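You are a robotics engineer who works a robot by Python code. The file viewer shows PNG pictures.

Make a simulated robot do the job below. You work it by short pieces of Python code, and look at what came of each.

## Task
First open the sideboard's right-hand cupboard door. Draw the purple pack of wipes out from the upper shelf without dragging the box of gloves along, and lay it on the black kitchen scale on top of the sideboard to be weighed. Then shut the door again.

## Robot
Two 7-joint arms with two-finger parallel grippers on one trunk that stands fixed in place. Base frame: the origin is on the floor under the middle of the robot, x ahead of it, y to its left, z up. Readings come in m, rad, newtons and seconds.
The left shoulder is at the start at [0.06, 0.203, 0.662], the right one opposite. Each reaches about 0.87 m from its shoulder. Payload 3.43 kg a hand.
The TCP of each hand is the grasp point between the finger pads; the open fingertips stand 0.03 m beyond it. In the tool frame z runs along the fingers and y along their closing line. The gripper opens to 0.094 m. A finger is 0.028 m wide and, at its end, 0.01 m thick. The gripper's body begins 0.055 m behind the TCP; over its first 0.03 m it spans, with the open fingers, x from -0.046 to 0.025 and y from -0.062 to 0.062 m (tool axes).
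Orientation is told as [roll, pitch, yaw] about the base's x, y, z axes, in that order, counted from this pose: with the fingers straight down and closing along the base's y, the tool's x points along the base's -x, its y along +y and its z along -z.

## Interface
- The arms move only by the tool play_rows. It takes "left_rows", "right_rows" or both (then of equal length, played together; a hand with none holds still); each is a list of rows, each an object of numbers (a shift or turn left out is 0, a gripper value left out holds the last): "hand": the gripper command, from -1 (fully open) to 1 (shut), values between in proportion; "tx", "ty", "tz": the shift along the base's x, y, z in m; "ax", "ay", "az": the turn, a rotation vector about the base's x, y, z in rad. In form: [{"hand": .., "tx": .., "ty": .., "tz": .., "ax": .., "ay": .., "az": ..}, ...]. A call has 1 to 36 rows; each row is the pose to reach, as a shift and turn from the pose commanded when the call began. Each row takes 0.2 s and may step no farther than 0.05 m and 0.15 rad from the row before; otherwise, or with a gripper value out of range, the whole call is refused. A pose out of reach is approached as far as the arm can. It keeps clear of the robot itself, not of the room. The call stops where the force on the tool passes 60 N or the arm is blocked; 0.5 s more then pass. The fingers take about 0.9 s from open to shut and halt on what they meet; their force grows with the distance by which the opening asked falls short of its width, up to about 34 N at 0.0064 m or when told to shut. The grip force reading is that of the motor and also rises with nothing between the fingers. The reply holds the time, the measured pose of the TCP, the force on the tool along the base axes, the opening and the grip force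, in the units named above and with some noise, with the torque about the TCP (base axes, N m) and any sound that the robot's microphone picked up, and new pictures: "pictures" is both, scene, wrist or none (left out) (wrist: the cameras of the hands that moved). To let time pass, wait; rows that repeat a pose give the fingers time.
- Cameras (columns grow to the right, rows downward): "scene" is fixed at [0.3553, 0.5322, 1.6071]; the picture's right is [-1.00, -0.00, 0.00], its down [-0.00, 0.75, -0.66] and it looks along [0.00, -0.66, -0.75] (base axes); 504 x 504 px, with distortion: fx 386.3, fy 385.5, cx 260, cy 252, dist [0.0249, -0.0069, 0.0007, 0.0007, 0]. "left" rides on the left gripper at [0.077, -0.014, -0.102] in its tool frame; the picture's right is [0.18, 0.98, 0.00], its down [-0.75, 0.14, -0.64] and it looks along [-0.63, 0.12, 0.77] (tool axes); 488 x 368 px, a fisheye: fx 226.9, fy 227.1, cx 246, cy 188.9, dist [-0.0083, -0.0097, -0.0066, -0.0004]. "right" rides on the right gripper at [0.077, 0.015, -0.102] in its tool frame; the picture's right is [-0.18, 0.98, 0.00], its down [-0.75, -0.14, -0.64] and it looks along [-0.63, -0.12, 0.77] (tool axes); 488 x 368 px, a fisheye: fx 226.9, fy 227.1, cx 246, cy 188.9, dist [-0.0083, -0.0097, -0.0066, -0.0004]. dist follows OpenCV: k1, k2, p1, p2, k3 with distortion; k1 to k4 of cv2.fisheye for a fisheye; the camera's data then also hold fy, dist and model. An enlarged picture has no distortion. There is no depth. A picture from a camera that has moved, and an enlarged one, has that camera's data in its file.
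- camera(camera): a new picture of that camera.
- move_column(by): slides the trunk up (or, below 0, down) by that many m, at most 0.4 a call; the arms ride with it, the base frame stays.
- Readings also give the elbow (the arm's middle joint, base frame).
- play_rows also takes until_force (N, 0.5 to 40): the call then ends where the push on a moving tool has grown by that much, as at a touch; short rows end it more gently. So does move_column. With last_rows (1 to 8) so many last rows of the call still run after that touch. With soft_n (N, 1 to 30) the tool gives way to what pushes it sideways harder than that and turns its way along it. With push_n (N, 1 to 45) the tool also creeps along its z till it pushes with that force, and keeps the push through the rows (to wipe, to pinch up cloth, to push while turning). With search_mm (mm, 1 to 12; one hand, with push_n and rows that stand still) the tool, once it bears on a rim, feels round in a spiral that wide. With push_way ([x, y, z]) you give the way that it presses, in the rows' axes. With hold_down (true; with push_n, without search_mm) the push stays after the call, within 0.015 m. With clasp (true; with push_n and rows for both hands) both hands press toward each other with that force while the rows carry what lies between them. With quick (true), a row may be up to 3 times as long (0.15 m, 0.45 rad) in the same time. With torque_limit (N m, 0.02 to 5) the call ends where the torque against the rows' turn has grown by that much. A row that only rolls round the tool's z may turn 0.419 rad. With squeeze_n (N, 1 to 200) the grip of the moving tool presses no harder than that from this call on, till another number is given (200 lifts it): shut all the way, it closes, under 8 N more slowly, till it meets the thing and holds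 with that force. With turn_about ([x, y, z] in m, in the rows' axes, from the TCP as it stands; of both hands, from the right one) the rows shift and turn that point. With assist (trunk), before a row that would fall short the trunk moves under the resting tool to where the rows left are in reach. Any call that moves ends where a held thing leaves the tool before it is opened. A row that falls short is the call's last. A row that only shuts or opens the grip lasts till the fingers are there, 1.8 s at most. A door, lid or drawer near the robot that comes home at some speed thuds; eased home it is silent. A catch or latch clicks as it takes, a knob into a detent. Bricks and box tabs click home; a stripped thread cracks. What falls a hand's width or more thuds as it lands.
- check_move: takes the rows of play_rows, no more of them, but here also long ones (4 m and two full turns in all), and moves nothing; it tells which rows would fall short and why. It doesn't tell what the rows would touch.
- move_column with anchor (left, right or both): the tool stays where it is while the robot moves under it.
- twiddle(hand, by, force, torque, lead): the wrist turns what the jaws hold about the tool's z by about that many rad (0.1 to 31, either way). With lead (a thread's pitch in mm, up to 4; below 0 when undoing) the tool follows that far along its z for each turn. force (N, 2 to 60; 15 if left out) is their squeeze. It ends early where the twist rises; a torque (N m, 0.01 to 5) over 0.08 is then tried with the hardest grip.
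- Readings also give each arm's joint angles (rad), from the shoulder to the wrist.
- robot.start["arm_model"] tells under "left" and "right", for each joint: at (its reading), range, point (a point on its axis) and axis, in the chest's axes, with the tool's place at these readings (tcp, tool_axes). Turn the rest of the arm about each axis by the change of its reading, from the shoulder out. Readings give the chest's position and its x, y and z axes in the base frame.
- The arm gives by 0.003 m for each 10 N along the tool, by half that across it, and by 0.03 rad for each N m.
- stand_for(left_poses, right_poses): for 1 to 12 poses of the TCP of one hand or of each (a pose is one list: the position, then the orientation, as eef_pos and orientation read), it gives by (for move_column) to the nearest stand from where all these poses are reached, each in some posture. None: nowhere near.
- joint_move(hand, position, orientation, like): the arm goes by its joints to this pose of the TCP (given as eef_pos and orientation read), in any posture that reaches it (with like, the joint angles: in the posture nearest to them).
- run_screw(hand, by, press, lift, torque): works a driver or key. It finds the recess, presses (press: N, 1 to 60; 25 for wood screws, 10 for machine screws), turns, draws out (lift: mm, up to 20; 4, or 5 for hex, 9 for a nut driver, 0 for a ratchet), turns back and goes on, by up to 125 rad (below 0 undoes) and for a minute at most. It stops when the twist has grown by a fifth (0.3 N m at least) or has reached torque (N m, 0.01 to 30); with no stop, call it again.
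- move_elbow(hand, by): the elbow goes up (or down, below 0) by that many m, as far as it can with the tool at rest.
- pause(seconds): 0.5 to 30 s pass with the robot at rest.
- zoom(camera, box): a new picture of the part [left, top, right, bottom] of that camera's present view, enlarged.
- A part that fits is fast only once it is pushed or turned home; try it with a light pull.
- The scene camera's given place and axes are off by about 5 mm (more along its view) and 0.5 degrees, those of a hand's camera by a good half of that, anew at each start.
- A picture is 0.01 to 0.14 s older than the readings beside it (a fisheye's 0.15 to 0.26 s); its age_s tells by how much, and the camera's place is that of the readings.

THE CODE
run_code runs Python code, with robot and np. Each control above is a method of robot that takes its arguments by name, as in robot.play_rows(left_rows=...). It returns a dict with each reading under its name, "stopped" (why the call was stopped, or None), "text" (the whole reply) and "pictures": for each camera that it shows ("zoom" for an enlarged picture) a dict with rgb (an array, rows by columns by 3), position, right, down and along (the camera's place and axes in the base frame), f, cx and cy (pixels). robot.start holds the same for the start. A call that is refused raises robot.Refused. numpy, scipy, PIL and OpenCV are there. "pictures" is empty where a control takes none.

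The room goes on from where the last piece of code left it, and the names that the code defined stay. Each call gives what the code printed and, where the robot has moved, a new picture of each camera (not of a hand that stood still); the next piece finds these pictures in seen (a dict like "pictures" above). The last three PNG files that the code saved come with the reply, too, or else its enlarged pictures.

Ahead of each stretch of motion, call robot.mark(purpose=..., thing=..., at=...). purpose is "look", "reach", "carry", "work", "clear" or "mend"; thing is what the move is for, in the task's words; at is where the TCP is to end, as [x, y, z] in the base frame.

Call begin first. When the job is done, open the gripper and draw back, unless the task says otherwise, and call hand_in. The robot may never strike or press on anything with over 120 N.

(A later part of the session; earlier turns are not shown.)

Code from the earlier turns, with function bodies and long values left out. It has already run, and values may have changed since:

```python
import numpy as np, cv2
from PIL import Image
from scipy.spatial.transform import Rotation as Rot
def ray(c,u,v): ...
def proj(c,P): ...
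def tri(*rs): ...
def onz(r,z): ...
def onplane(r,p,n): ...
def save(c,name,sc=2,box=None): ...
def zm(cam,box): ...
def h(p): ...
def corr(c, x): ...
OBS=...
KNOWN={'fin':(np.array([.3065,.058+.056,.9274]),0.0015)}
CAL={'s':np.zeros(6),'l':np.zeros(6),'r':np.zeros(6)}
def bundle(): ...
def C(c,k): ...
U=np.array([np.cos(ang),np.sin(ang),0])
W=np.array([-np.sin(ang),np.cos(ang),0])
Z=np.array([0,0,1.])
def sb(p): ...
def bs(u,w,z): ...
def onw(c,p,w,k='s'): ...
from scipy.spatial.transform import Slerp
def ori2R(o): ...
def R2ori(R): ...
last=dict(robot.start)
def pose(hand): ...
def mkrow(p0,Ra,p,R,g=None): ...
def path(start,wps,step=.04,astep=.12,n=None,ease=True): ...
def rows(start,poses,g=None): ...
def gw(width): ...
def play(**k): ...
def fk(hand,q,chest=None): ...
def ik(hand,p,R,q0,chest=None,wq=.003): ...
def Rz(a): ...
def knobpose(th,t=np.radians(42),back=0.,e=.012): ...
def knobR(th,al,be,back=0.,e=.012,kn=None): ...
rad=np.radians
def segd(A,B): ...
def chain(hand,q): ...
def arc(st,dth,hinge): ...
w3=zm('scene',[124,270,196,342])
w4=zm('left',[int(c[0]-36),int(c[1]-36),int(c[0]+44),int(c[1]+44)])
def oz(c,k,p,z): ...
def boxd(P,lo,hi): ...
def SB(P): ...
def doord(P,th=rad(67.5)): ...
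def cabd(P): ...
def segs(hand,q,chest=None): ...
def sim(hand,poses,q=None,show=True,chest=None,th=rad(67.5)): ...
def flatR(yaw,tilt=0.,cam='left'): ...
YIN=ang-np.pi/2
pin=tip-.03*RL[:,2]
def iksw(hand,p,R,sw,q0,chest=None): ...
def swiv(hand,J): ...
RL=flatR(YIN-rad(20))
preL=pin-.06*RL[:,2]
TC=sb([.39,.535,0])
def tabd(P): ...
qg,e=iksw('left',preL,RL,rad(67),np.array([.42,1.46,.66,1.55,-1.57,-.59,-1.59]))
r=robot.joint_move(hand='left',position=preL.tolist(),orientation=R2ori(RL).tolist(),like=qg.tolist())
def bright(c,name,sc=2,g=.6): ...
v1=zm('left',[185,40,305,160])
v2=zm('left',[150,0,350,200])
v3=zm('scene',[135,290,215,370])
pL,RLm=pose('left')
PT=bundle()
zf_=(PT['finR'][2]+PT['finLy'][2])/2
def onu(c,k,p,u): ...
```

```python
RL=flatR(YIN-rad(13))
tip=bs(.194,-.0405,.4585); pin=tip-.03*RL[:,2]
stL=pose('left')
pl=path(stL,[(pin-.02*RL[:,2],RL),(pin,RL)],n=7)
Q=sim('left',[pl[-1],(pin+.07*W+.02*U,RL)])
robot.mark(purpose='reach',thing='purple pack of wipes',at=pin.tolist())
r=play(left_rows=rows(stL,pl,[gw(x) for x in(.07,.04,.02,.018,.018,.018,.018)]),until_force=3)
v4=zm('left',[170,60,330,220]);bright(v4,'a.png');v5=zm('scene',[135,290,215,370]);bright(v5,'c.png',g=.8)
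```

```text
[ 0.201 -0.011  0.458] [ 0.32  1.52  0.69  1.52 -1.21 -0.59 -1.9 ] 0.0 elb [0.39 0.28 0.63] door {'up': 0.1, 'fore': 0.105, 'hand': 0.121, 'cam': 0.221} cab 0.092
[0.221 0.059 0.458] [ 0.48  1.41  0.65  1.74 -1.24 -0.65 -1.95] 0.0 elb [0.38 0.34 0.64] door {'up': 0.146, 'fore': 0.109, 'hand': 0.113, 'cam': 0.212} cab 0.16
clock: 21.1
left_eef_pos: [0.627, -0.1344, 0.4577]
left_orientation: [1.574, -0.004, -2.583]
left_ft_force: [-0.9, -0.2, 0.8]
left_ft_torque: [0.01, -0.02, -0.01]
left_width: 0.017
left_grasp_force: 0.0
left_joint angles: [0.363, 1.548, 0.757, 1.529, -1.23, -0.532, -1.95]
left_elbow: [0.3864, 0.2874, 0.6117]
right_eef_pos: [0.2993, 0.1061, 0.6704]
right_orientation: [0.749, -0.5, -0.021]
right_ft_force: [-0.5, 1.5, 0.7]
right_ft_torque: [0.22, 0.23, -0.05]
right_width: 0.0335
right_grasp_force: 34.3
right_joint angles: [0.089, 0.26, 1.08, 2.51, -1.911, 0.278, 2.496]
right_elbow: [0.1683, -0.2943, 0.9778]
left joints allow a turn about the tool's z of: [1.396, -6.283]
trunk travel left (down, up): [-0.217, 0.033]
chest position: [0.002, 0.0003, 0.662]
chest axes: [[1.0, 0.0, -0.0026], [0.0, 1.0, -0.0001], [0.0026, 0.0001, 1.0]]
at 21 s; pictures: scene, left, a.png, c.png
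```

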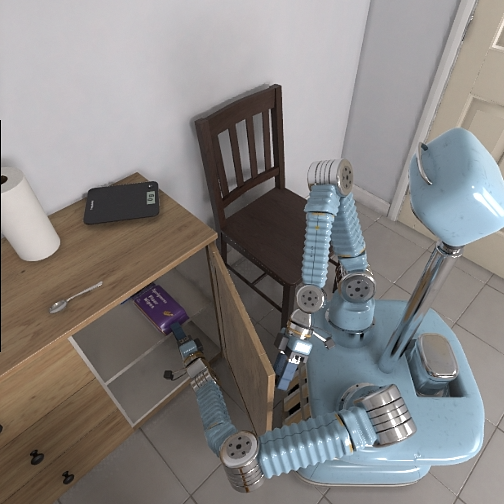

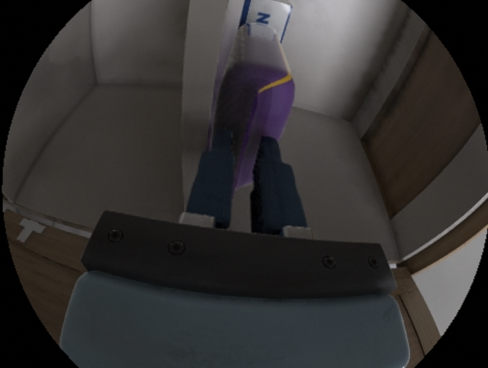

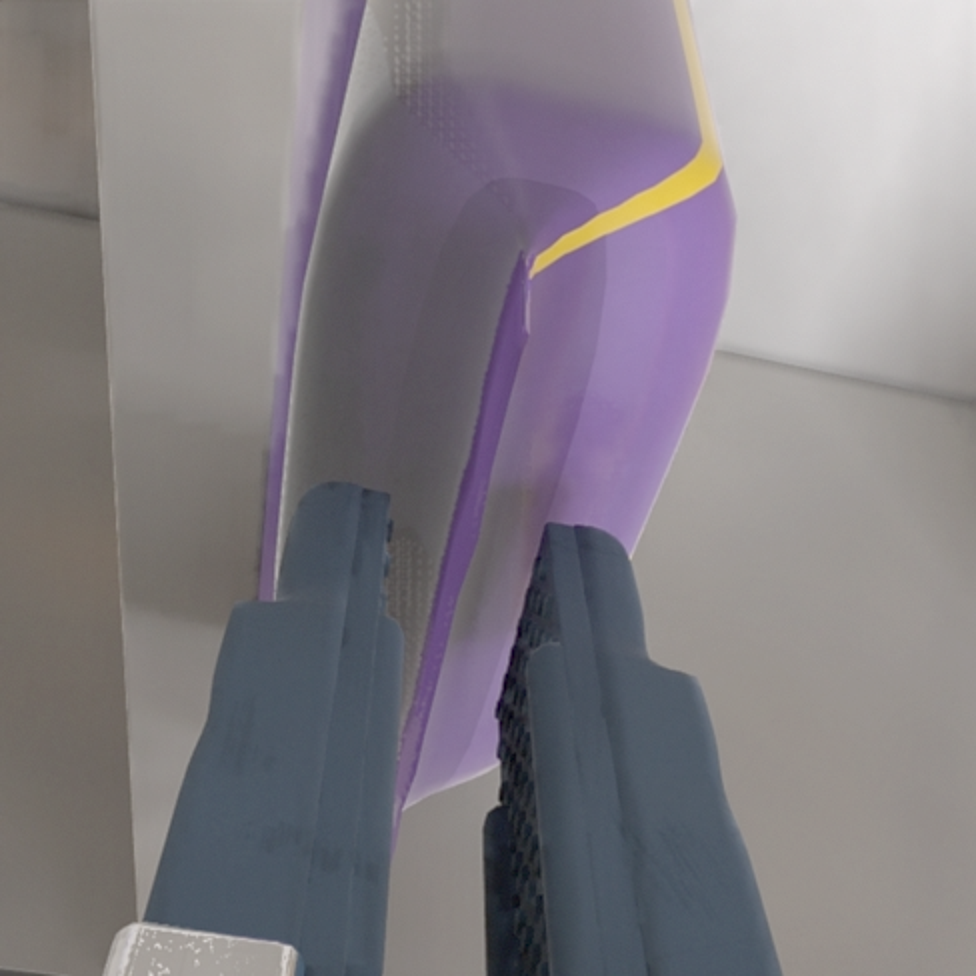

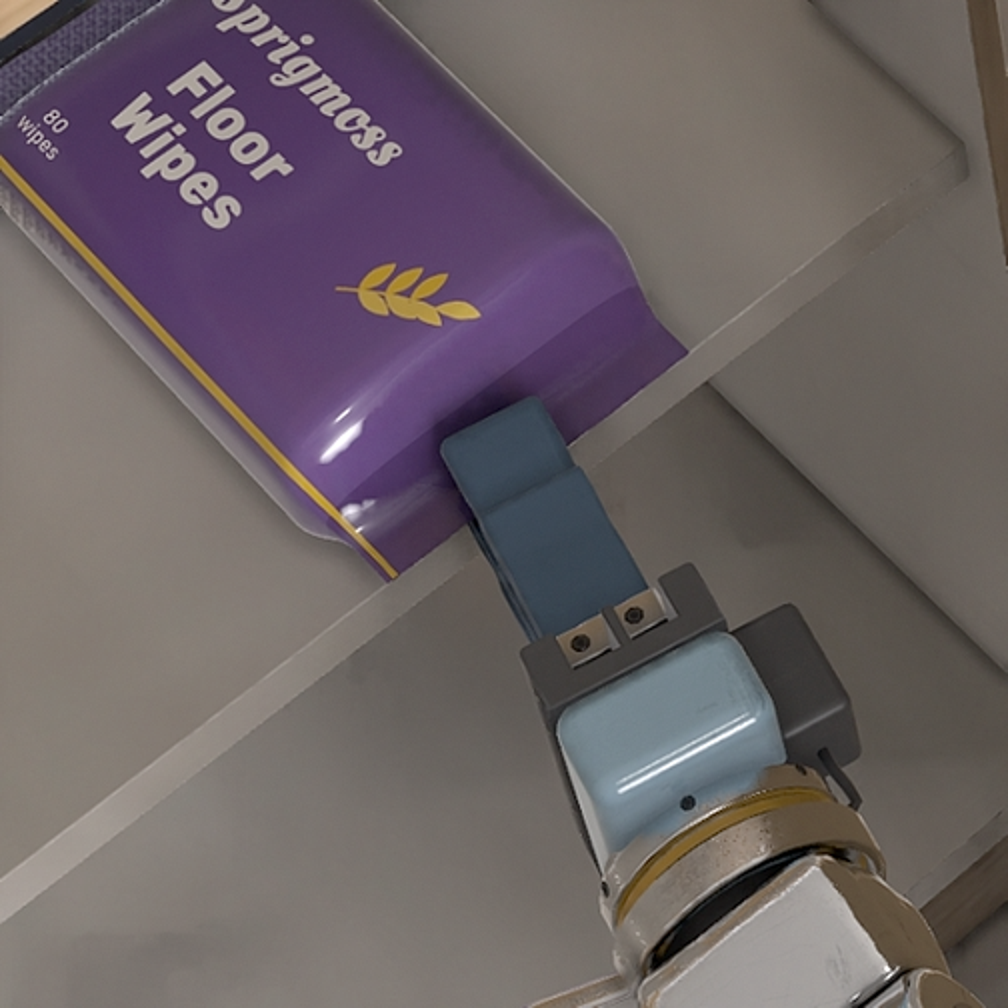

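```python
print(sb(tri(ray(C(v4,'l'),*h((527,335))),ray(C(v1,'l'),*h((584,443))),ray(C(w3,'s'),*h((586,928))))[0]))
r=play(left_rows=[{'hand':1}])
v4=zm('left',[170,60,330,220]);bright(v4,'a.png');v5=zm('scene',[135,290,215,370]);bright(v5,'c.png',g=.8)
```

```text
[ 0.2364 -0.0278  0.4579]
clock: 22.1
left_eef_pos: [0.6286, -0.1349, 0.4571]
left_orientation: [1.573, 0.002, -2.581]
left_ft_force: [0.4, 0.0, 0.1]
left_mean force: [0.37, -0.12, -0.02]
left_ft_torque: [0.1, 0.02, 0.02]
left_width: 0.0026
left_grasp_force: 34.2
left_joint angles: [0.363, 1.548, 0.757, 1.529, -1.225, -0.534, -1.957]
left_elbow: [0.3895, 0.2884, 0.61]
right_eef_pos: [0.2993, 0.1061, 0.6704]
right_orientation: [0.749, -0.5, -0.021]
right_ft_force: [-0.3, 1.3, 0.2]
right_mean force: [-0.96, 1.22, 0.25]
right_ft_torque: [0.28, 0.23, -0.05]
right_width: 0.0335
right_grasp_force: 34.4
right_joint angles: [0.089, 0.258, 1.08, 2.51, -1.911, 0.278, 2.496]
right_elbow: [0.1683, -0.2943, 0.9778]
left joints allow a turn about the tool's z of: [1.396, -6.283]
trunk travel left (down, up): [-0.217, 0.033]
chest position: [0.0021, 0.0002, 0.662]
chest axes: [[1.0, 0.0, -0.0028], [0.0, 1.0, -0.0001], [0.0028, 0.0001, 1.0]]
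at 22 s; pictures: scene, left, a.png, c.png
```

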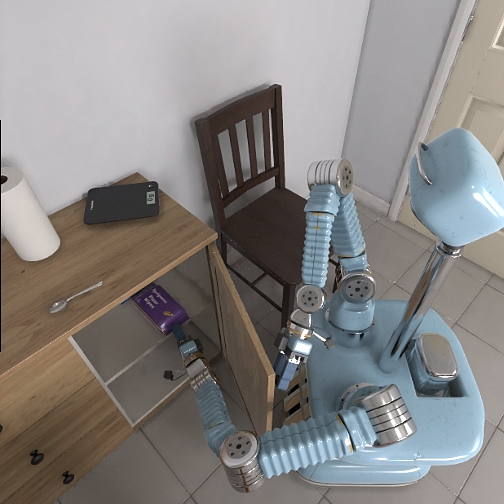

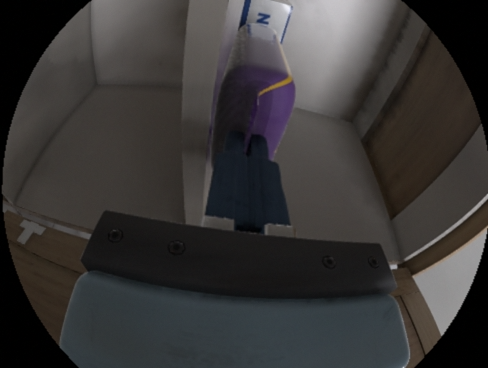

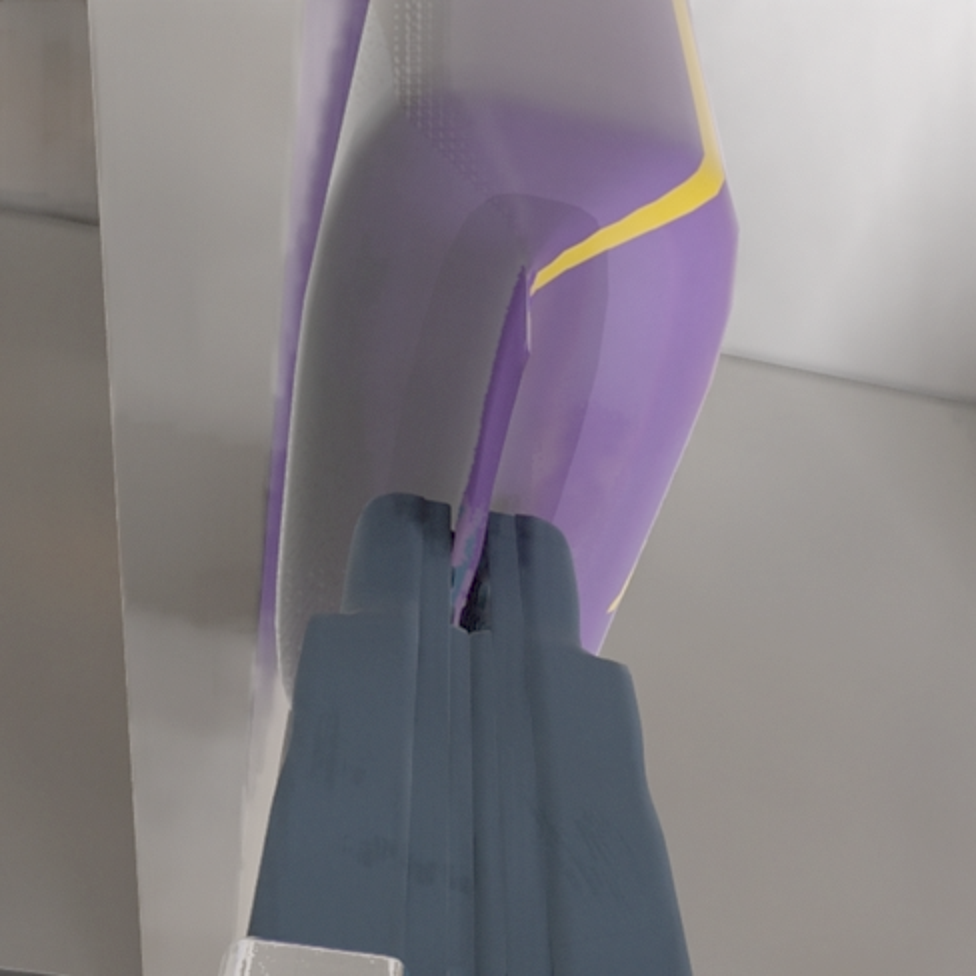

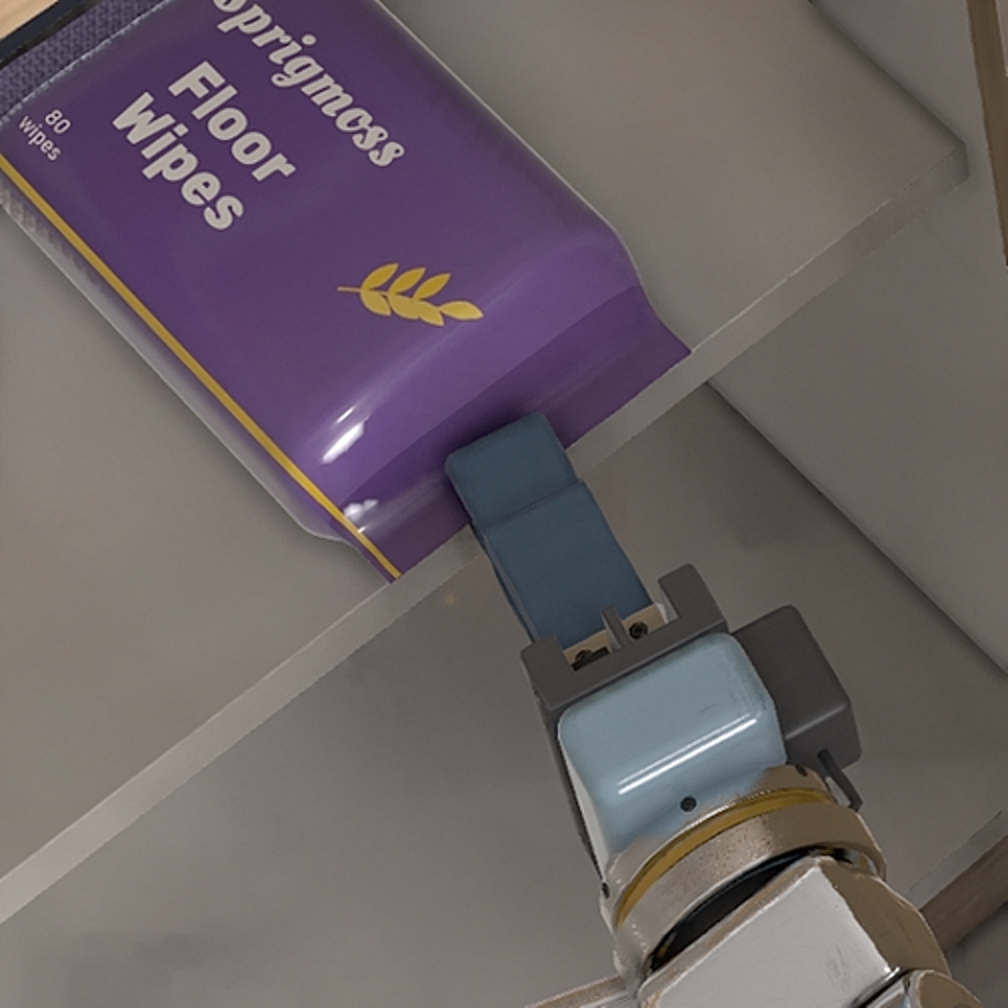

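```python
stL=pose('left')
goal=(stL[0]+.071*W+.018*U+.0005*Z,stL[1])
robot.mark(purpose='work',thing='purple pack of wipes',at=goal[0].tolist())
r=play(left_rows=rows(stL,path(stL,[goal],n=9)))
v4=zm('left',[150,0,350,200]);bright(v4,'a.png');v5=zm('scene',[120,275,220,375]);bright(v5,'c.png',g=.8)
```

```text
clock: 24.5
left_eef_pos: [0.59, -0.0712, 0.4585]
left_orientation: [1.572, 0.0, -2.582]
left_ft_force: [0.3, 0.1, -3.7]
left_ft_torque: [0.24, 0.16, 0.06]
left_width: 0.0026
left_grasp_force: 33.9
left_joint angles: [0.532, 1.447, 0.726, 1.761, -1.241, -0.581, -2.007]
left_elbow: [0.3687, 0.3537, 0.6243]
right_eef_pos: [0.2994, 0.1061, 0.6705]
right_orientation: [0.749, -0.5, -0.021]
right_ft_force: [-0.5, 1.1, -0.5]
right_ft_torque: [0.25, 0.24, -0.04]
right_width: 0.0335
right_grasp_force: 33.9
right_joint angles: [0.091, 0.26, 1.082, 2.512, -1.915, 0.279, 2.499]
right_elbow: [0.1644, -0.2947, 0.9784]
left joints allow a turn about the tool's z of: [1.396, -6.283]
trunk travel left (down, up): [-0.217, 0.033]
chest position: [0.0021, 0.0004, 0.6625]
chest axes: [[1.0, 0.0, -0.0027], [0.0, 1.0, -0.0003], [0.0027, 0.0003, 1.0]]
at 25 s; pictures: scene, left, a.png, c.png
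```

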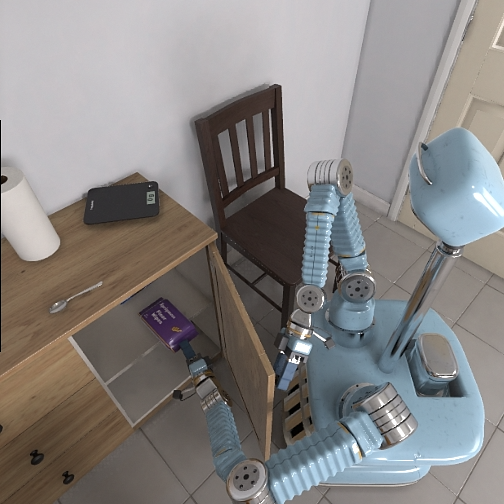

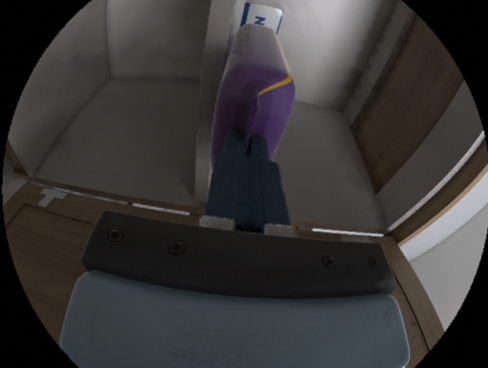

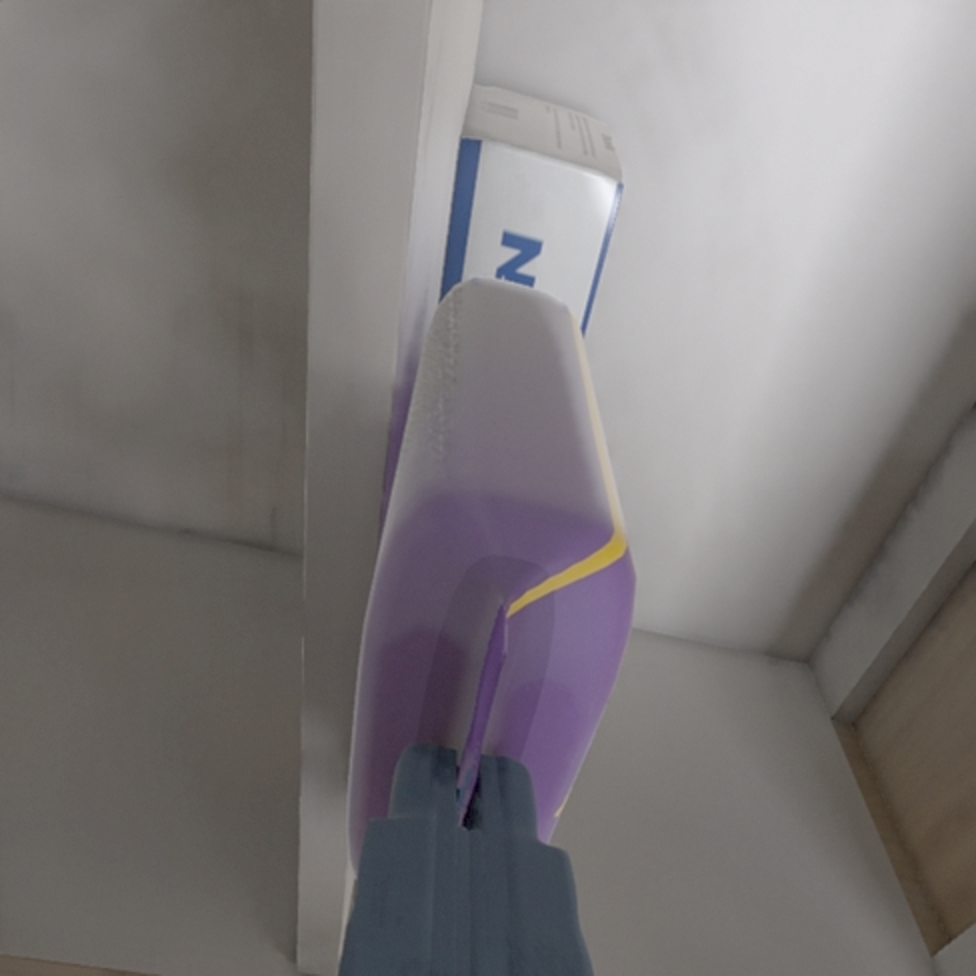

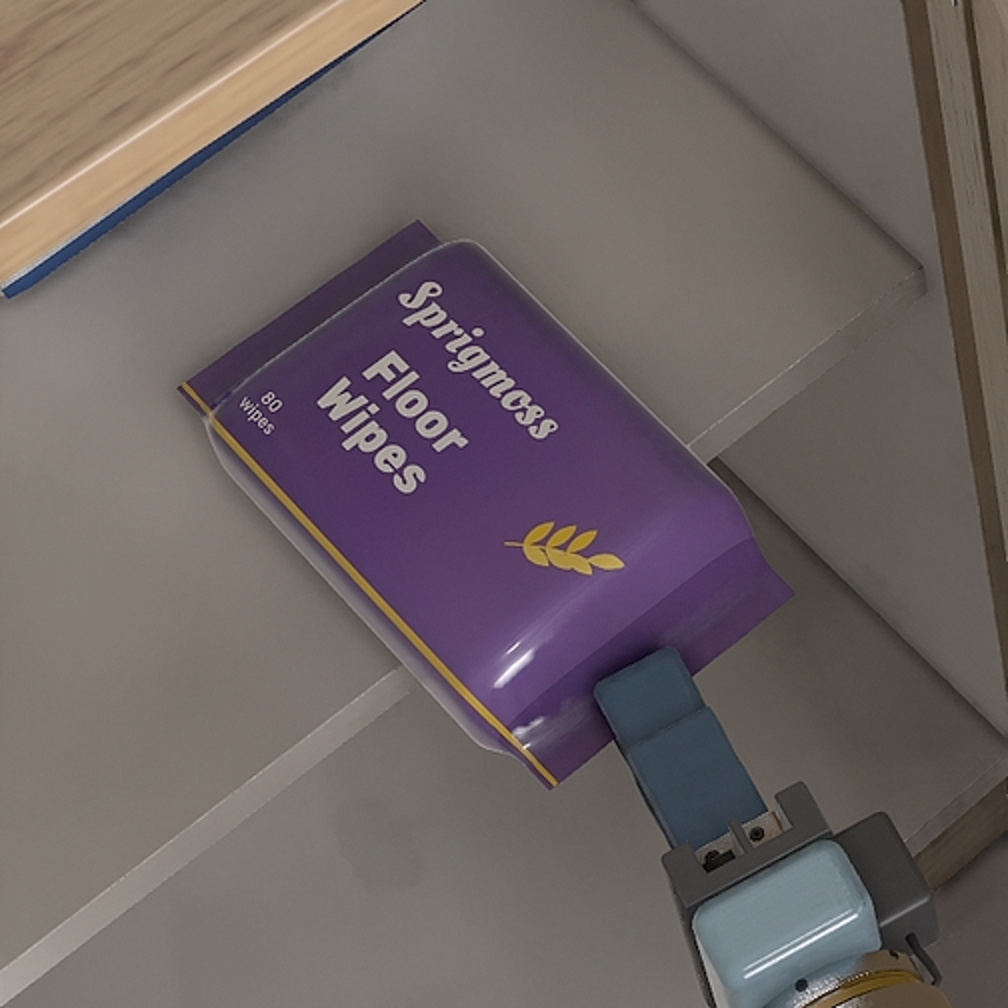

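```python
cs=np.array([oz(v5,'s',p,.4585) for p in [(177,388),(417,219),(796,594),(551,789)]]);print(cs,cs.mean(0))
print('shelf edge',oz(v5,'s',(398,668),.435),oz(v5,'s',(690,447),.435),'box',oz(v5,'s',(7,298),.4365))
print(sb(pose('left')[0]))
```

```text
[[ 0.2551 -0.1716  0.4585]
 [ 0.1545 -0.172   0.4585]
 [ 0.1543  0.0424  0.4585]
 [ 0.2545  0.0421  0.4585]] [ 0.2046 -0.0648  0.4585]
shelf edge [ 0.2595 -0.0421  0.435 ] [ 0.1371 -0.0415  0.435 ] box [ 0.2728 -0.263   0.4365]
[0.2173 0.0605 0.4585]
at 25 s; pictures: none, as the robot has not moved
```

```python
stL=pose('left')
tip=bs(.211,-.032,.459); gp=tip-.03*RL[:,2]
pl=path(stL,[(gp,RL)],n=6,ease=False)
robot.mark(purpose='reach',thing='purple pack of wipes',at=gp.tolist())
r=play(left_rows=[{'hand':gw(.03)}])
r=play(left_rows=rows(stL,pl,[gw(x) for x in(.06,.074,.074,.074,.074,.074)]),until_force=3)
v4=zm('left',[140,20,360,240]);bright(v4,'a.png');v5=zm('scene',[120,275,220,375]);bright(v5,'c.png',g=.8)
```

```text
clock: 25.5
left_eef_pos: [0.5905, -0.0724, 0.4597]
left_orientation: [1.582, -0.001, -2.584]
left_ft_force: [0.1, -0.2, -0.2]
left_mean force: [-0.19, 0.17, -0.64]
left_ft_torque: [0.0, 0.01, 0.01]
left_width: 0.0297
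left_grasp_force: 0.0
left_joint angles: [0.532, 1.454, 0.728, 1.756, -1.253, -0.588, -2.002]
left_elbow: [0.3675, 0.3526, 0.6226]
right_eef_pos: [0.2993, 0.106, 0.6705]
right_orientation: [0.749, -0.5, -0.021]
right_ft_force: [0.4, 0.5, 0.4]
right_mean force: [-0.14, 0.23, -0.11]
right_ft_torque: [0.33, 0.24, -0.02]
right_width: 0.0335
right_grasp_force: 33.7
right_joint angles: [0.091, 0.26, 1.08, 2.512, -1.916, 0.279, 2.499]
right_elbow: [0.1678, -0.2936, 0.9772]
left joints allow a turn about the tool's z of: [1.396, -6.283]
trunk travel left (down, up): [-0.217, 0.033]
chest position: [0.0019, 0.0004, 0.6625]
chest axes: [[1.0, 0.0, -0.0025], [0.0, 1.0, -0.0003], [0.0025, 0.0003, 1.0]]
clock: 28.3
left_eef_pos: [0.6344, -0.1159, 0.4598]
left_orientation: [1.58, -0.003, -2.586]
left_ft_force: [-0.4, -0.1, -0.5]
left_ft_torque: [0.0, -0.02, -0.02]
left_width: 0.0737
left_grasp_force: 0.0
left_joint angles: [0.4, 1.534, 0.763, 1.525, -1.318, -0.524, -1.873]
left_elbow: [0.387, 0.3037, 0.6105]
right_eef_pos: [0.2993, 0.106, 0.6706]
right_orientation: [0.749, -0.5, -0.021]
right_ft_force: [0.2, 0.5, -0.2]
right_ft_torque: [0.24, 0.2, -0.04]
right_width: 0.0335
right_grasp_force: 33.6
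right_joint angles: [0.089, 0.26, 1.08, 2.51, -1.913, 0.279, 2.498]
right_elbow: [0.1676, -0.293, 0.9783]
left joints allow a turn about the tool's z of: [1.396, -6.283]
trunk travel left (down, up): [-0.217, 0.033]
chest position: [0.002, 0.0003, 0.6623]
chest axes: [[1.0, 0.0, -0.0026], [0.0, 1.0, -0.0001], [0.0026, 0.0001, 1.0]]
at 28 s; pictures: scene, left, a.png, c.png
```

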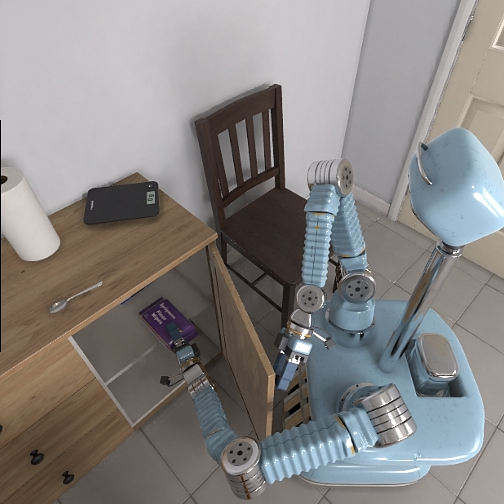

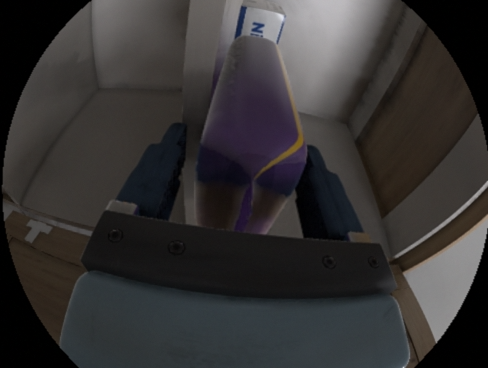

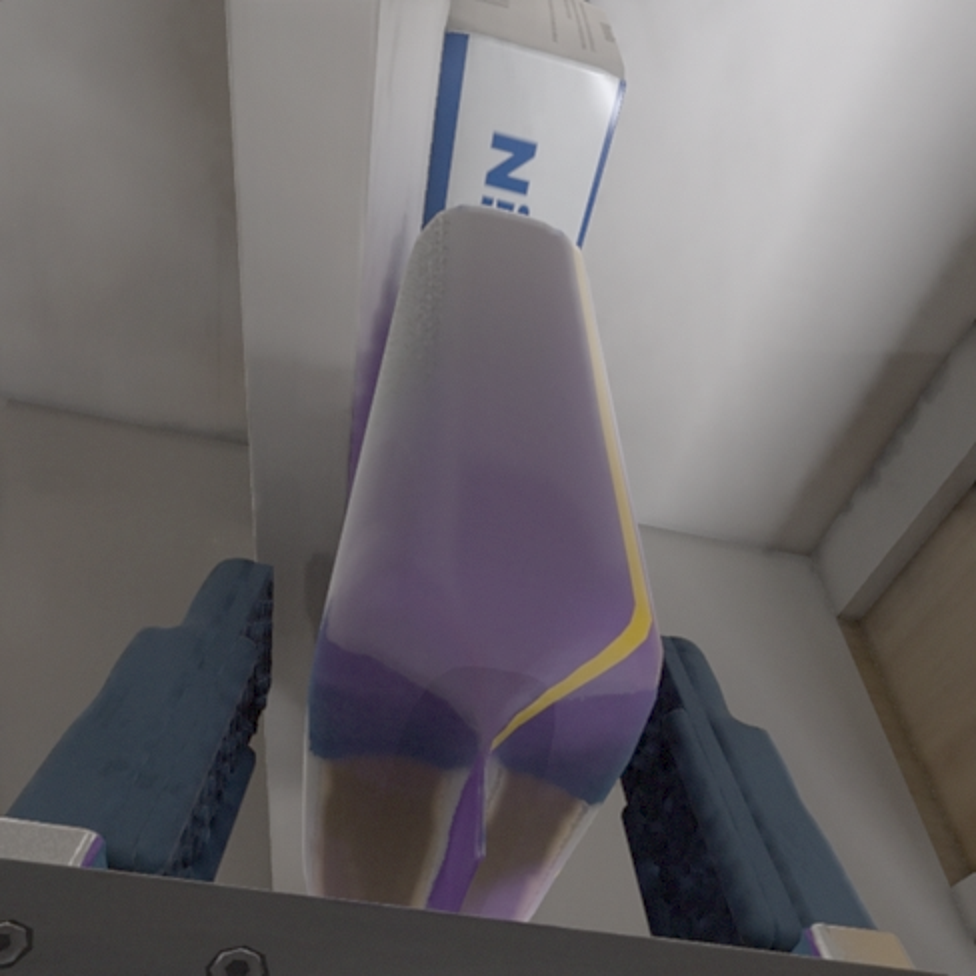

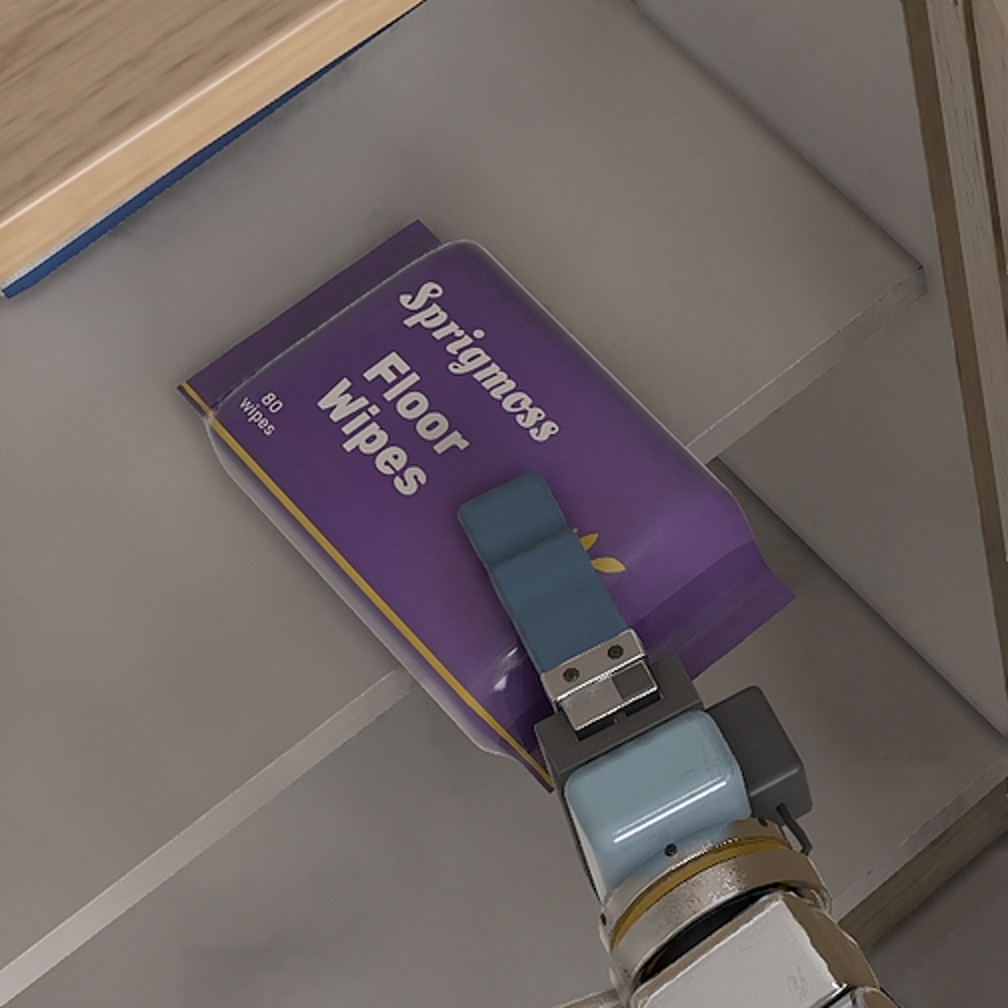

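```python
r=play(left_rows=[{'hand':1}],squeeze_n=28)
stL=pose('left')
PACKC=bs(.2046,-.0648,.459)
Rp=np.stack([-W,U,Z],1) # pack axes: long (away), across, up
PL=(stL[1].T@(PACKC-stL[0]),stL[1].T@Rp);print(PL)
if .035<r['left_width']<.06:
    robot.mark(purpose='carry',thing='purple pack of wipes',at=bs(.30,.18,.89).tolist())
    r=play(left_rows=rows(stL,path(stL,[(stL[0]+.01*Z+.006*W,stL[1]),(stL[0]+.022*Z+.03*W+.01*U,stL[1])],n=5)))
v4=zm('left',[140,20,360,240]);bright(v4,'a.png');v5=zm('scene',[120,275,220,375]);bright(v5,'c.png',g=.8)
```

```text
clock: 29.5
left_eef_pos: [0.6347, -0.1157, 0.4594]
left_orientation: [1.579, -0.001, -2.585]
left_ft_force: [0.0, -0.2, 0.3]
left_mean force: [-0.28, 0.04, -0.08]
left_ft_torque: [0.04, -0.03, 0.0]
left_width: 0.0549
left_grasp_force: 26.5
left_joint angles: [0.4, 1.532, 0.761, 1.525, -1.316, -0.522, -1.871]
left_elbow: [0.3878, 0.305, 0.6085]
right_eef_pos: [0.2993, 0.1059, 0.6706]
right_orientation: [0.749, -0.5, -0.021]
right_ft_force: [-0.4, 0.1, -0.1]
right_mean force: [-0.55, 0.28, -0.14]
right_ft_torque: [0.25, 0.2, -0.03]
right_width: 0.0335
right_grasp_force: 34.4
right_joint angles: [0.091, 0.258, 1.08, 2.51, -1.913, 0.278, 2.498]
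right_elbow: [0.1676, -0.293, 0.9783]
left joints allow a turn about the tool's z of: [1.396, -6.283]
trunk travel left (down, up): [-0.217, 0.033]
chest position: [0.0021, 0.0002, 0.6622]
chest axes: [[1.0, 0.0, -0.0027], [0.0, 1.0, -0.0001], [0.0027, 0.0001, 1.0]]
(array([ 0.0018, -0.0009,  0.0635]), array([[ 0.2285,  0.9735, -0.001 ],
       [-0.0078,  0.0028,  1.    ],
       [ 0.9735, -0.2285,  0.0082]]))
clock: 30.9
left_eef_pos: [0.622, -0.088, 0.4816]
left_orientation: [1.568, -0.005, -2.587]
left_ft_force: [0.1, -0.1, -4.8]
left_ft_torque: [0.27, 0.13, 0.02]
left_width: 0.0549
left_grasp_force: 26.8
left_joint angles: [0.464, 1.436, 0.764, 1.66, -1.26, -0.524, -1.909]
left_elbow: [0.3784, 0.3365, 0.6344]
right_eef_pos: [0.2994, 0.106, 0.6707]
right_orientation: [0.749, -0.5, -0.021]
right_ft_force: [-0.4, 0.2, 0.2]
right_ft_torque: [0.26, 0.21, -0.06]
right_width: 0.0335
right_grasp_force: 33.8
right_joint angles: [0.091, 0.258, 1.08, 2.51, -1.913, 0.278, 2.498]
right_elbow: [0.1676, -0.293, 0.9783]
left joints allow a turn about the tool's z of: [1.571, -6.283]
trunk travel left (down, up): [-0.217, 0.033]
chest position: [0.0022, 0.0003, 0.6622]
chest axes: [[1.0, -0.0001, -0.0029], [0.0001, 1.0, -0.0002], [0.0029, 0.0002, 1.0]]
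at 31 s; pictures: scene, left, a.png, c.png
```

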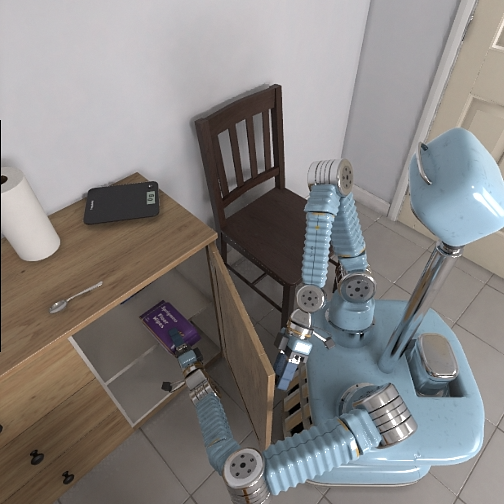

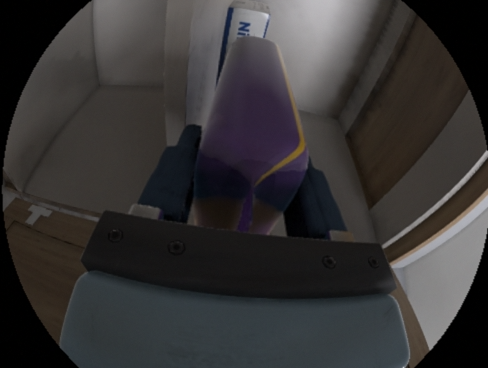

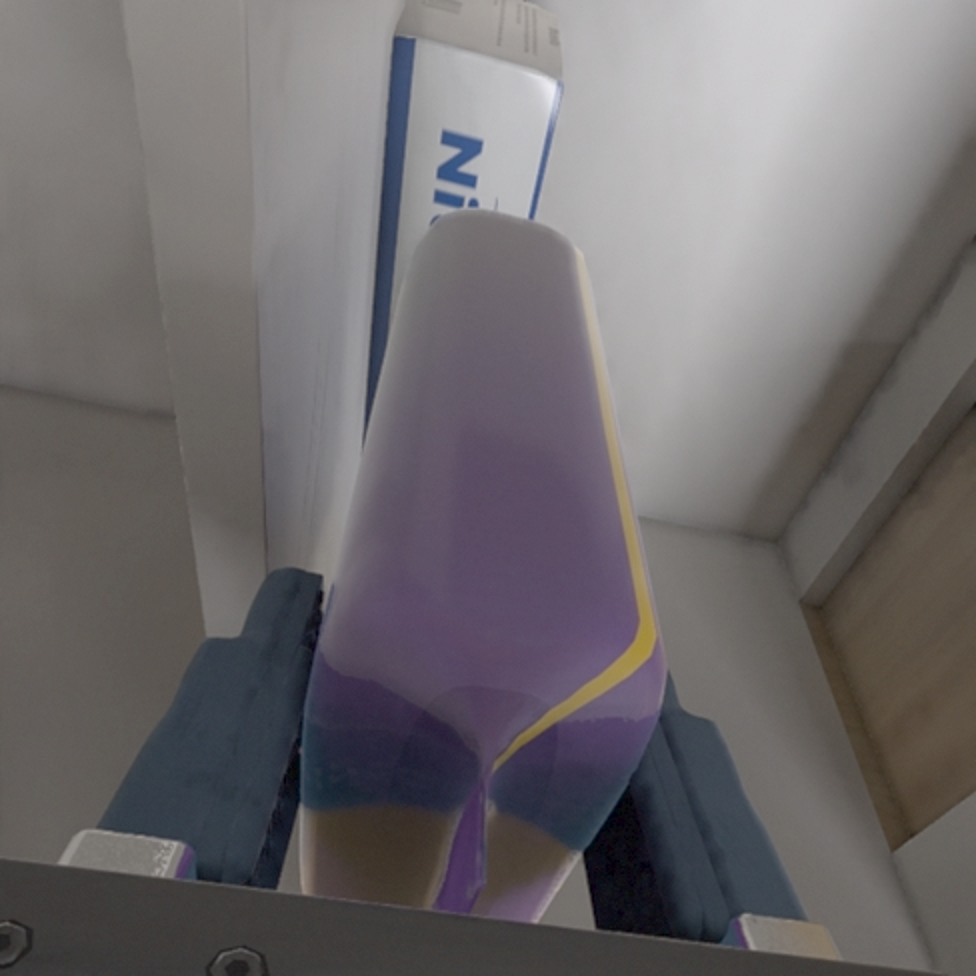

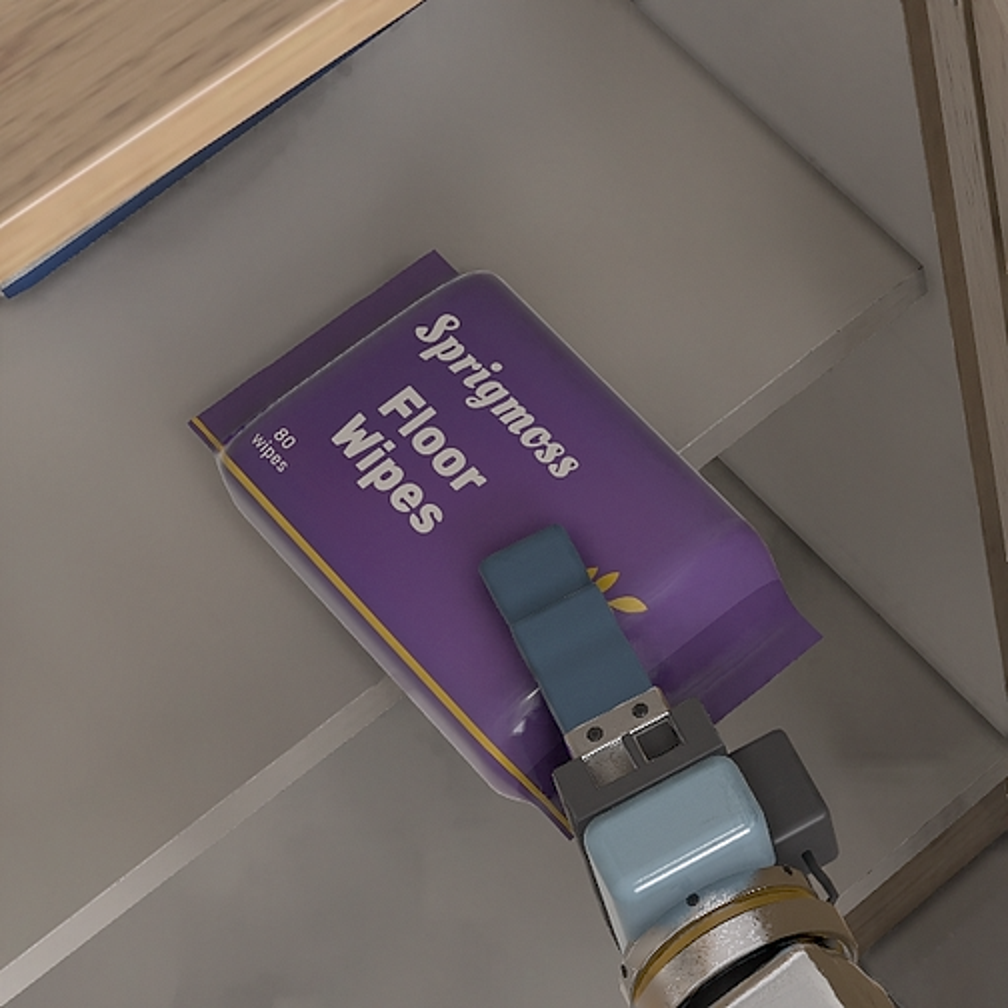

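```python
import itertools
Rt=flatR(rad(-39),rad(15));pt=np.array([.775,-.378,.866])-.0635*Rt[:,2]
print('left direct:',robot.stand_for(left_poses=[list(pt)+list(R2ori(Rt))])['text'])
def grid(xs,ys,zs): return np.array(list(itertools.product(xs,ys,zs)),float)
def gpts(p,R,w=.094):
    P=np.vstack([grid([-.014,.014],[-w/2-.01,-w/2,w/2,w/2+.01],[.03,.013]),grid([-.014,.014],[-w/2-.017,w/2+.017],[.013,-.02,-.05]),
      grid([-.025,.025],[-.062,0,.062],[-.055,-.085,-.12]),grid([-.047],[-.03,.03],[-.075,-.12]),grid([-.045,0,.045],[-.045,0,.045],[-.15,-.2,-.24]),grid([.065,.1],[-.03,.03],[-.09,-.13])])
    return p+P@R.T
PK=np.vstack([grid([-.107,.107],[-.05,0,.05],[0]),grid([-.08,0,.08],[-.058,0,.058],[-.0275,.0275])])
def ppts(p,R,PX): return p+(PX[0]+PK@PX[1].T)@R.T
stL=pose('left');stR=pose('right')
RH=flatR(rad(-83));pH=bs(.305,.175,.895)
pl=path(stL,[(bs(.275,.15,.55),flatR(rad(-62))),(bs(.305,.215,.72),flatR(rad(-71))),(bs(.31,.21,.83),flatR(rad(-79))),(pH,RH)],step=.036)
pc=pH+RH@PL[0];Rpk=RH@PL[1];print('pack',pc,Rpk,len(pl))
yawR=np.arctan2(Rpk[1,1],Rpk[0,1]);RR=flatR(yawR)
preR=pc-(.058+.03+.03)*RR[:,2]
Q=sim('left',pl,show=False)
sl=Slerp([0,1],Rot.from_matrix(np.array([stR[1],RR])))
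nout=Rz(rad(67))@W
wpsR=[(stR[0]-.02*stR[1][:,2]+.03*Z+.004*nout,stR[1]),(np.array([.305,.075,.80]),sl(.25).as_matrix()),(np.array([.37,.03,.885]),sl(.75).as_matrix()),(preR,RR)]
pr=path(stR,wpsR,n=len(pl))
Q2=sim('right',pr,show=False)
for (p,R),q,(p2,R2),q2 in zip(pl,Q,pr,Q2):
    s=segs('left',q);arm=np.vstack([s['up'],s['fore']]);P=np.vstack([gpts(p,R,.055),ppts(p,R,PL)]);P2=gpts(p2,R2,.08)
    print(np.round(sb(p),2),np.round(q,2),'armdoor %.3f tab %.3f | door %.3f cab %.3f'%(doord(arm).min(),tabd(arm).min(),doord(P).min(),cabd(P).min()))
    print('      R',np.round(p2,2),np.round(q2,2),'door %.3f  hands %.3f arms %.3f'%(doord(P2).min(),np.linalg.norm(P[:,None]-P2[None],axis=2).min(),segd(chain('left',q),chain('right',q2))),np.round(fk('right',q2)[2][3],2))
print(robot.check_move(left_rows=rows(stL,pl),right_rows=rows(stR,pr))['text'])
```

```text
left direct: by: None
pack [0.5804 0.0089 0.8941] [[ 0.3455  0.9384  0.    ]
 [-0.9384  0.3454 -0.0083]
 [-0.0078  0.0028  1.    ]] 17
[0.23 0.04 0.48] [ 0.49  1.42  0.76  1.69 -1.29 -0.53 -1.89] armdoor 0.120 tab 0.192 | door 0.084 cab 0.025
      R [0.3  0.1  0.68] [ 0.09  0.19  1.07  2.51 -1.83  0.21  2.44] door 0.013  hands 0.162 arms 0.175 [ 0.15 -0.29  0.99]
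[0.24 0.06 0.49] [ 0.55  1.36  0.76  1.76 -1.34 -0.53 -1.85] armdoor 0.123 tab 0.170 | door 0.085 cab 0.034
      R [0.29 0.09 0.7 ] [ 0.51  0.23  1.54  2.5  -1.45  0.29  2.06] door 0.022  hands 0.177 arms 0.194 [ 0.15 -0.32  0.98]
[0.25 0.1  0.51] [ 0.63  1.29  0.76  1.85 -1.4  -0.54 -1.78] armdoor 0.127 tab 0.147 | door 0.087 cab 0.048
      R [0.29 0.09 0.73] [ 0.71  0.34  1.82  2.48 -1.4   0.44  2.05] door 0.023  hands 0.194 arms 0.218 [ 0.16 -0.35  0.96]
[0.26 0.12 0.52] [ 0.68  1.2   0.76  1.91 -1.48 -0.55 -1.69] armdoor 0.131 tab 0.133 | door 0.088 cab 0.070
      R [0.29 0.08 0.76] [ 0.8   0.38  1.97  2.46 -1.43  0.52  2.14] door 0.019  hands 0.205 arms 0.240 [ 0.17 -0.37  0.95]
[0.27 0.14 0.54] [ 0.73  1.12  0.77  1.96 -1.54 -0.57 -1.6 ] armdoor 0.136 tab 0.129 | door 0.088 cab 0.097
      R [0.3  0.08 0.79] [ 0.86  0.41  2.06  2.44 -1.47  0.58  2.23] door 0.019  hands 0.208 arms 0.261 [ 0.17 -0.38  0.94]
[0.28 0.16 0.57] [ 0.75  1.03  0.77  1.99 -1.63 -0.6  -1.47] armdoor 0.144 tab 0.131 | door 0.089 cab 0.124
      R [0.31 0.07 0.8 ] [ 0.9   0.43  2.12  2.43 -1.54  0.62  2.34] door 0.015  hands 0.211 arms 0.278 [ 0.16 -0.39  0.94]
[0.29 0.18 0.59] [ 0.77  0.93  0.77  2.01 -1.71 -0.64 -1.32] armdoor 0.153 tab 0.140 | door 0.090 cab 0.143
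      R [0.31 0.07 0.82] [ 0.93  0.44  2.17  2.42 -1.61  0.67  2.46] door 0.012  hands 0.204 arms 0.283 [ 0.16 -0.39  0.93]
[0.3  0.19 0.63] [ 0.79  0.82  0.78  2.02 -1.78 -0.7  -1.17] armdoor 0.163 tab 0.153 | door 0.091 cab 0.116
      R [0.32 0.06 0.84] [ 0.94  0.45  2.2   2.42 -1.67  0.71  2.57] door 0.014  hands 0.187 arms 0.277 [ 0.16 -0.39  0.93]
[0.3  0.21 0.66] [ 0.79  0.72  0.79  2.01 -1.84 -0.76 -1.03] armdoor 0.171 tab 0.165 | door 0.091 cab 0.092
      R [0.33 0.06 0.85] [ 0.96  0.45  2.22  2.41 -1.74  0.76  2.68] door 0.021  hands 0.164 arms 0.261 [ 0.16 -0.4   0.93]
[0.3  0.21 0.7 ] [ 0.79  0.63  0.8   1.99 -1.89 -0.82 -0.9 ] armdoor 0.176 tab 0.176 | door 0.092 cab 0.075
      R [0.34 0.05 0.87] [ 0.96  0.45  2.23  2.4  -1.81  0.81  2.79] door 0.029  hands 0.142 arms 0.242 [ 0.16 -0.4   0.93]
[0.31 0.21 0.73] [ 0.78  0.56  0.8   1.95 -1.94 -0.87 -0.77] armdoor 0.178 tab 0.186 | door 0.092 cab 0.052
      R [0.35 0.04 0.88] [ 0.97  0.45  2.22  2.4  -1.88  0.85  2.9 ] door 0.039  hands 0.122 arms 0.222 [ 0.16 -0.4   0.93]
[0.31 0.21 0.76] [ 0.75  0.51  0.81  1.88 -1.99 -0.93 -0.64] armdoor 0.181 tab 0.197 | door 0.094 cab 0.041
      R [0.36 0.03 0.88] [ 0.96  0.45  2.2   2.4  -1.95  0.9   3.  ] door 0.044  hands 0.103 arms 0.199 [ 0.16 -0.4   0.93]
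[0.31 0.21 0.8 ] [ 0.72  0.48  0.81  1.8  -2.04 -0.99 -0.51] armdoor 0.188 tab 0.207 | door 0.097 cab 0.040
      R [0.38 0.02 0.89] [ 0.77  0.6   2.09  2.4  -2.03  1.11  3.  ] door 0.048  hands 0.089 arms 0.174 [ 0.21 -0.4   0.9 ]
[0.31 0.21 0.83] [ 0.68  0.46  0.8   1.7  -2.09 -1.05 -0.39] armdoor 0.199 tab 0.217 | door 0.104 cab 0.049
      R [0.4  0.01 0.89] [ 0.71  0.72  2.04  2.39 -2.13  1.23  3.  ] door 0.053  hands 0.076 arms 0.146 [ 0.24 -0.4   0.88]
[0.31 0.2  0.86] [ 0.61  0.47  0.8   1.6  -2.14 -1.07 -0.28] armdoor 0.205 tab 0.230 | door 0.117 cab 0.060
      R [ 0.43 -0.01  0.89] [ 0.7   0.81  2.    2.36 -2.22  1.29  3.  ] door 0.055  hands 0.054 arms 0.121 [ 0.26 -0.41  0.85]
[0.31 0.18 0.89] [ 0.54  0.5   0.79  1.5  -2.18 -1.08 -0.19] armdoor 0.207 tab 0.240 | door 0.129 cab 0.066
      R [ 0.46 -0.02  0.89] [ 0.71  0.87  1.97  2.34 -2.3   1.31  3.  ] door 0.053  hands 0.039 arms 0.105 [ 0.28 -0.41  0.83]
[0.3  0.17 0.9 ] [ 0.5   0.51  0.78  1.46 -2.2  -1.09 -0.15] armdoor 0.207 tab 0.244 | door 0.135 cab 0.071
      R [ 0.47 -0.03  0.89] [ 0.71  0.89  1.96  2.32 -2.33  1.31  3.  ] door 0.053  hands 0.035 arms 0.100 [ 0.28 -0.41  0.83]
every row is in reach
at 31 s; pictures: scene
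```

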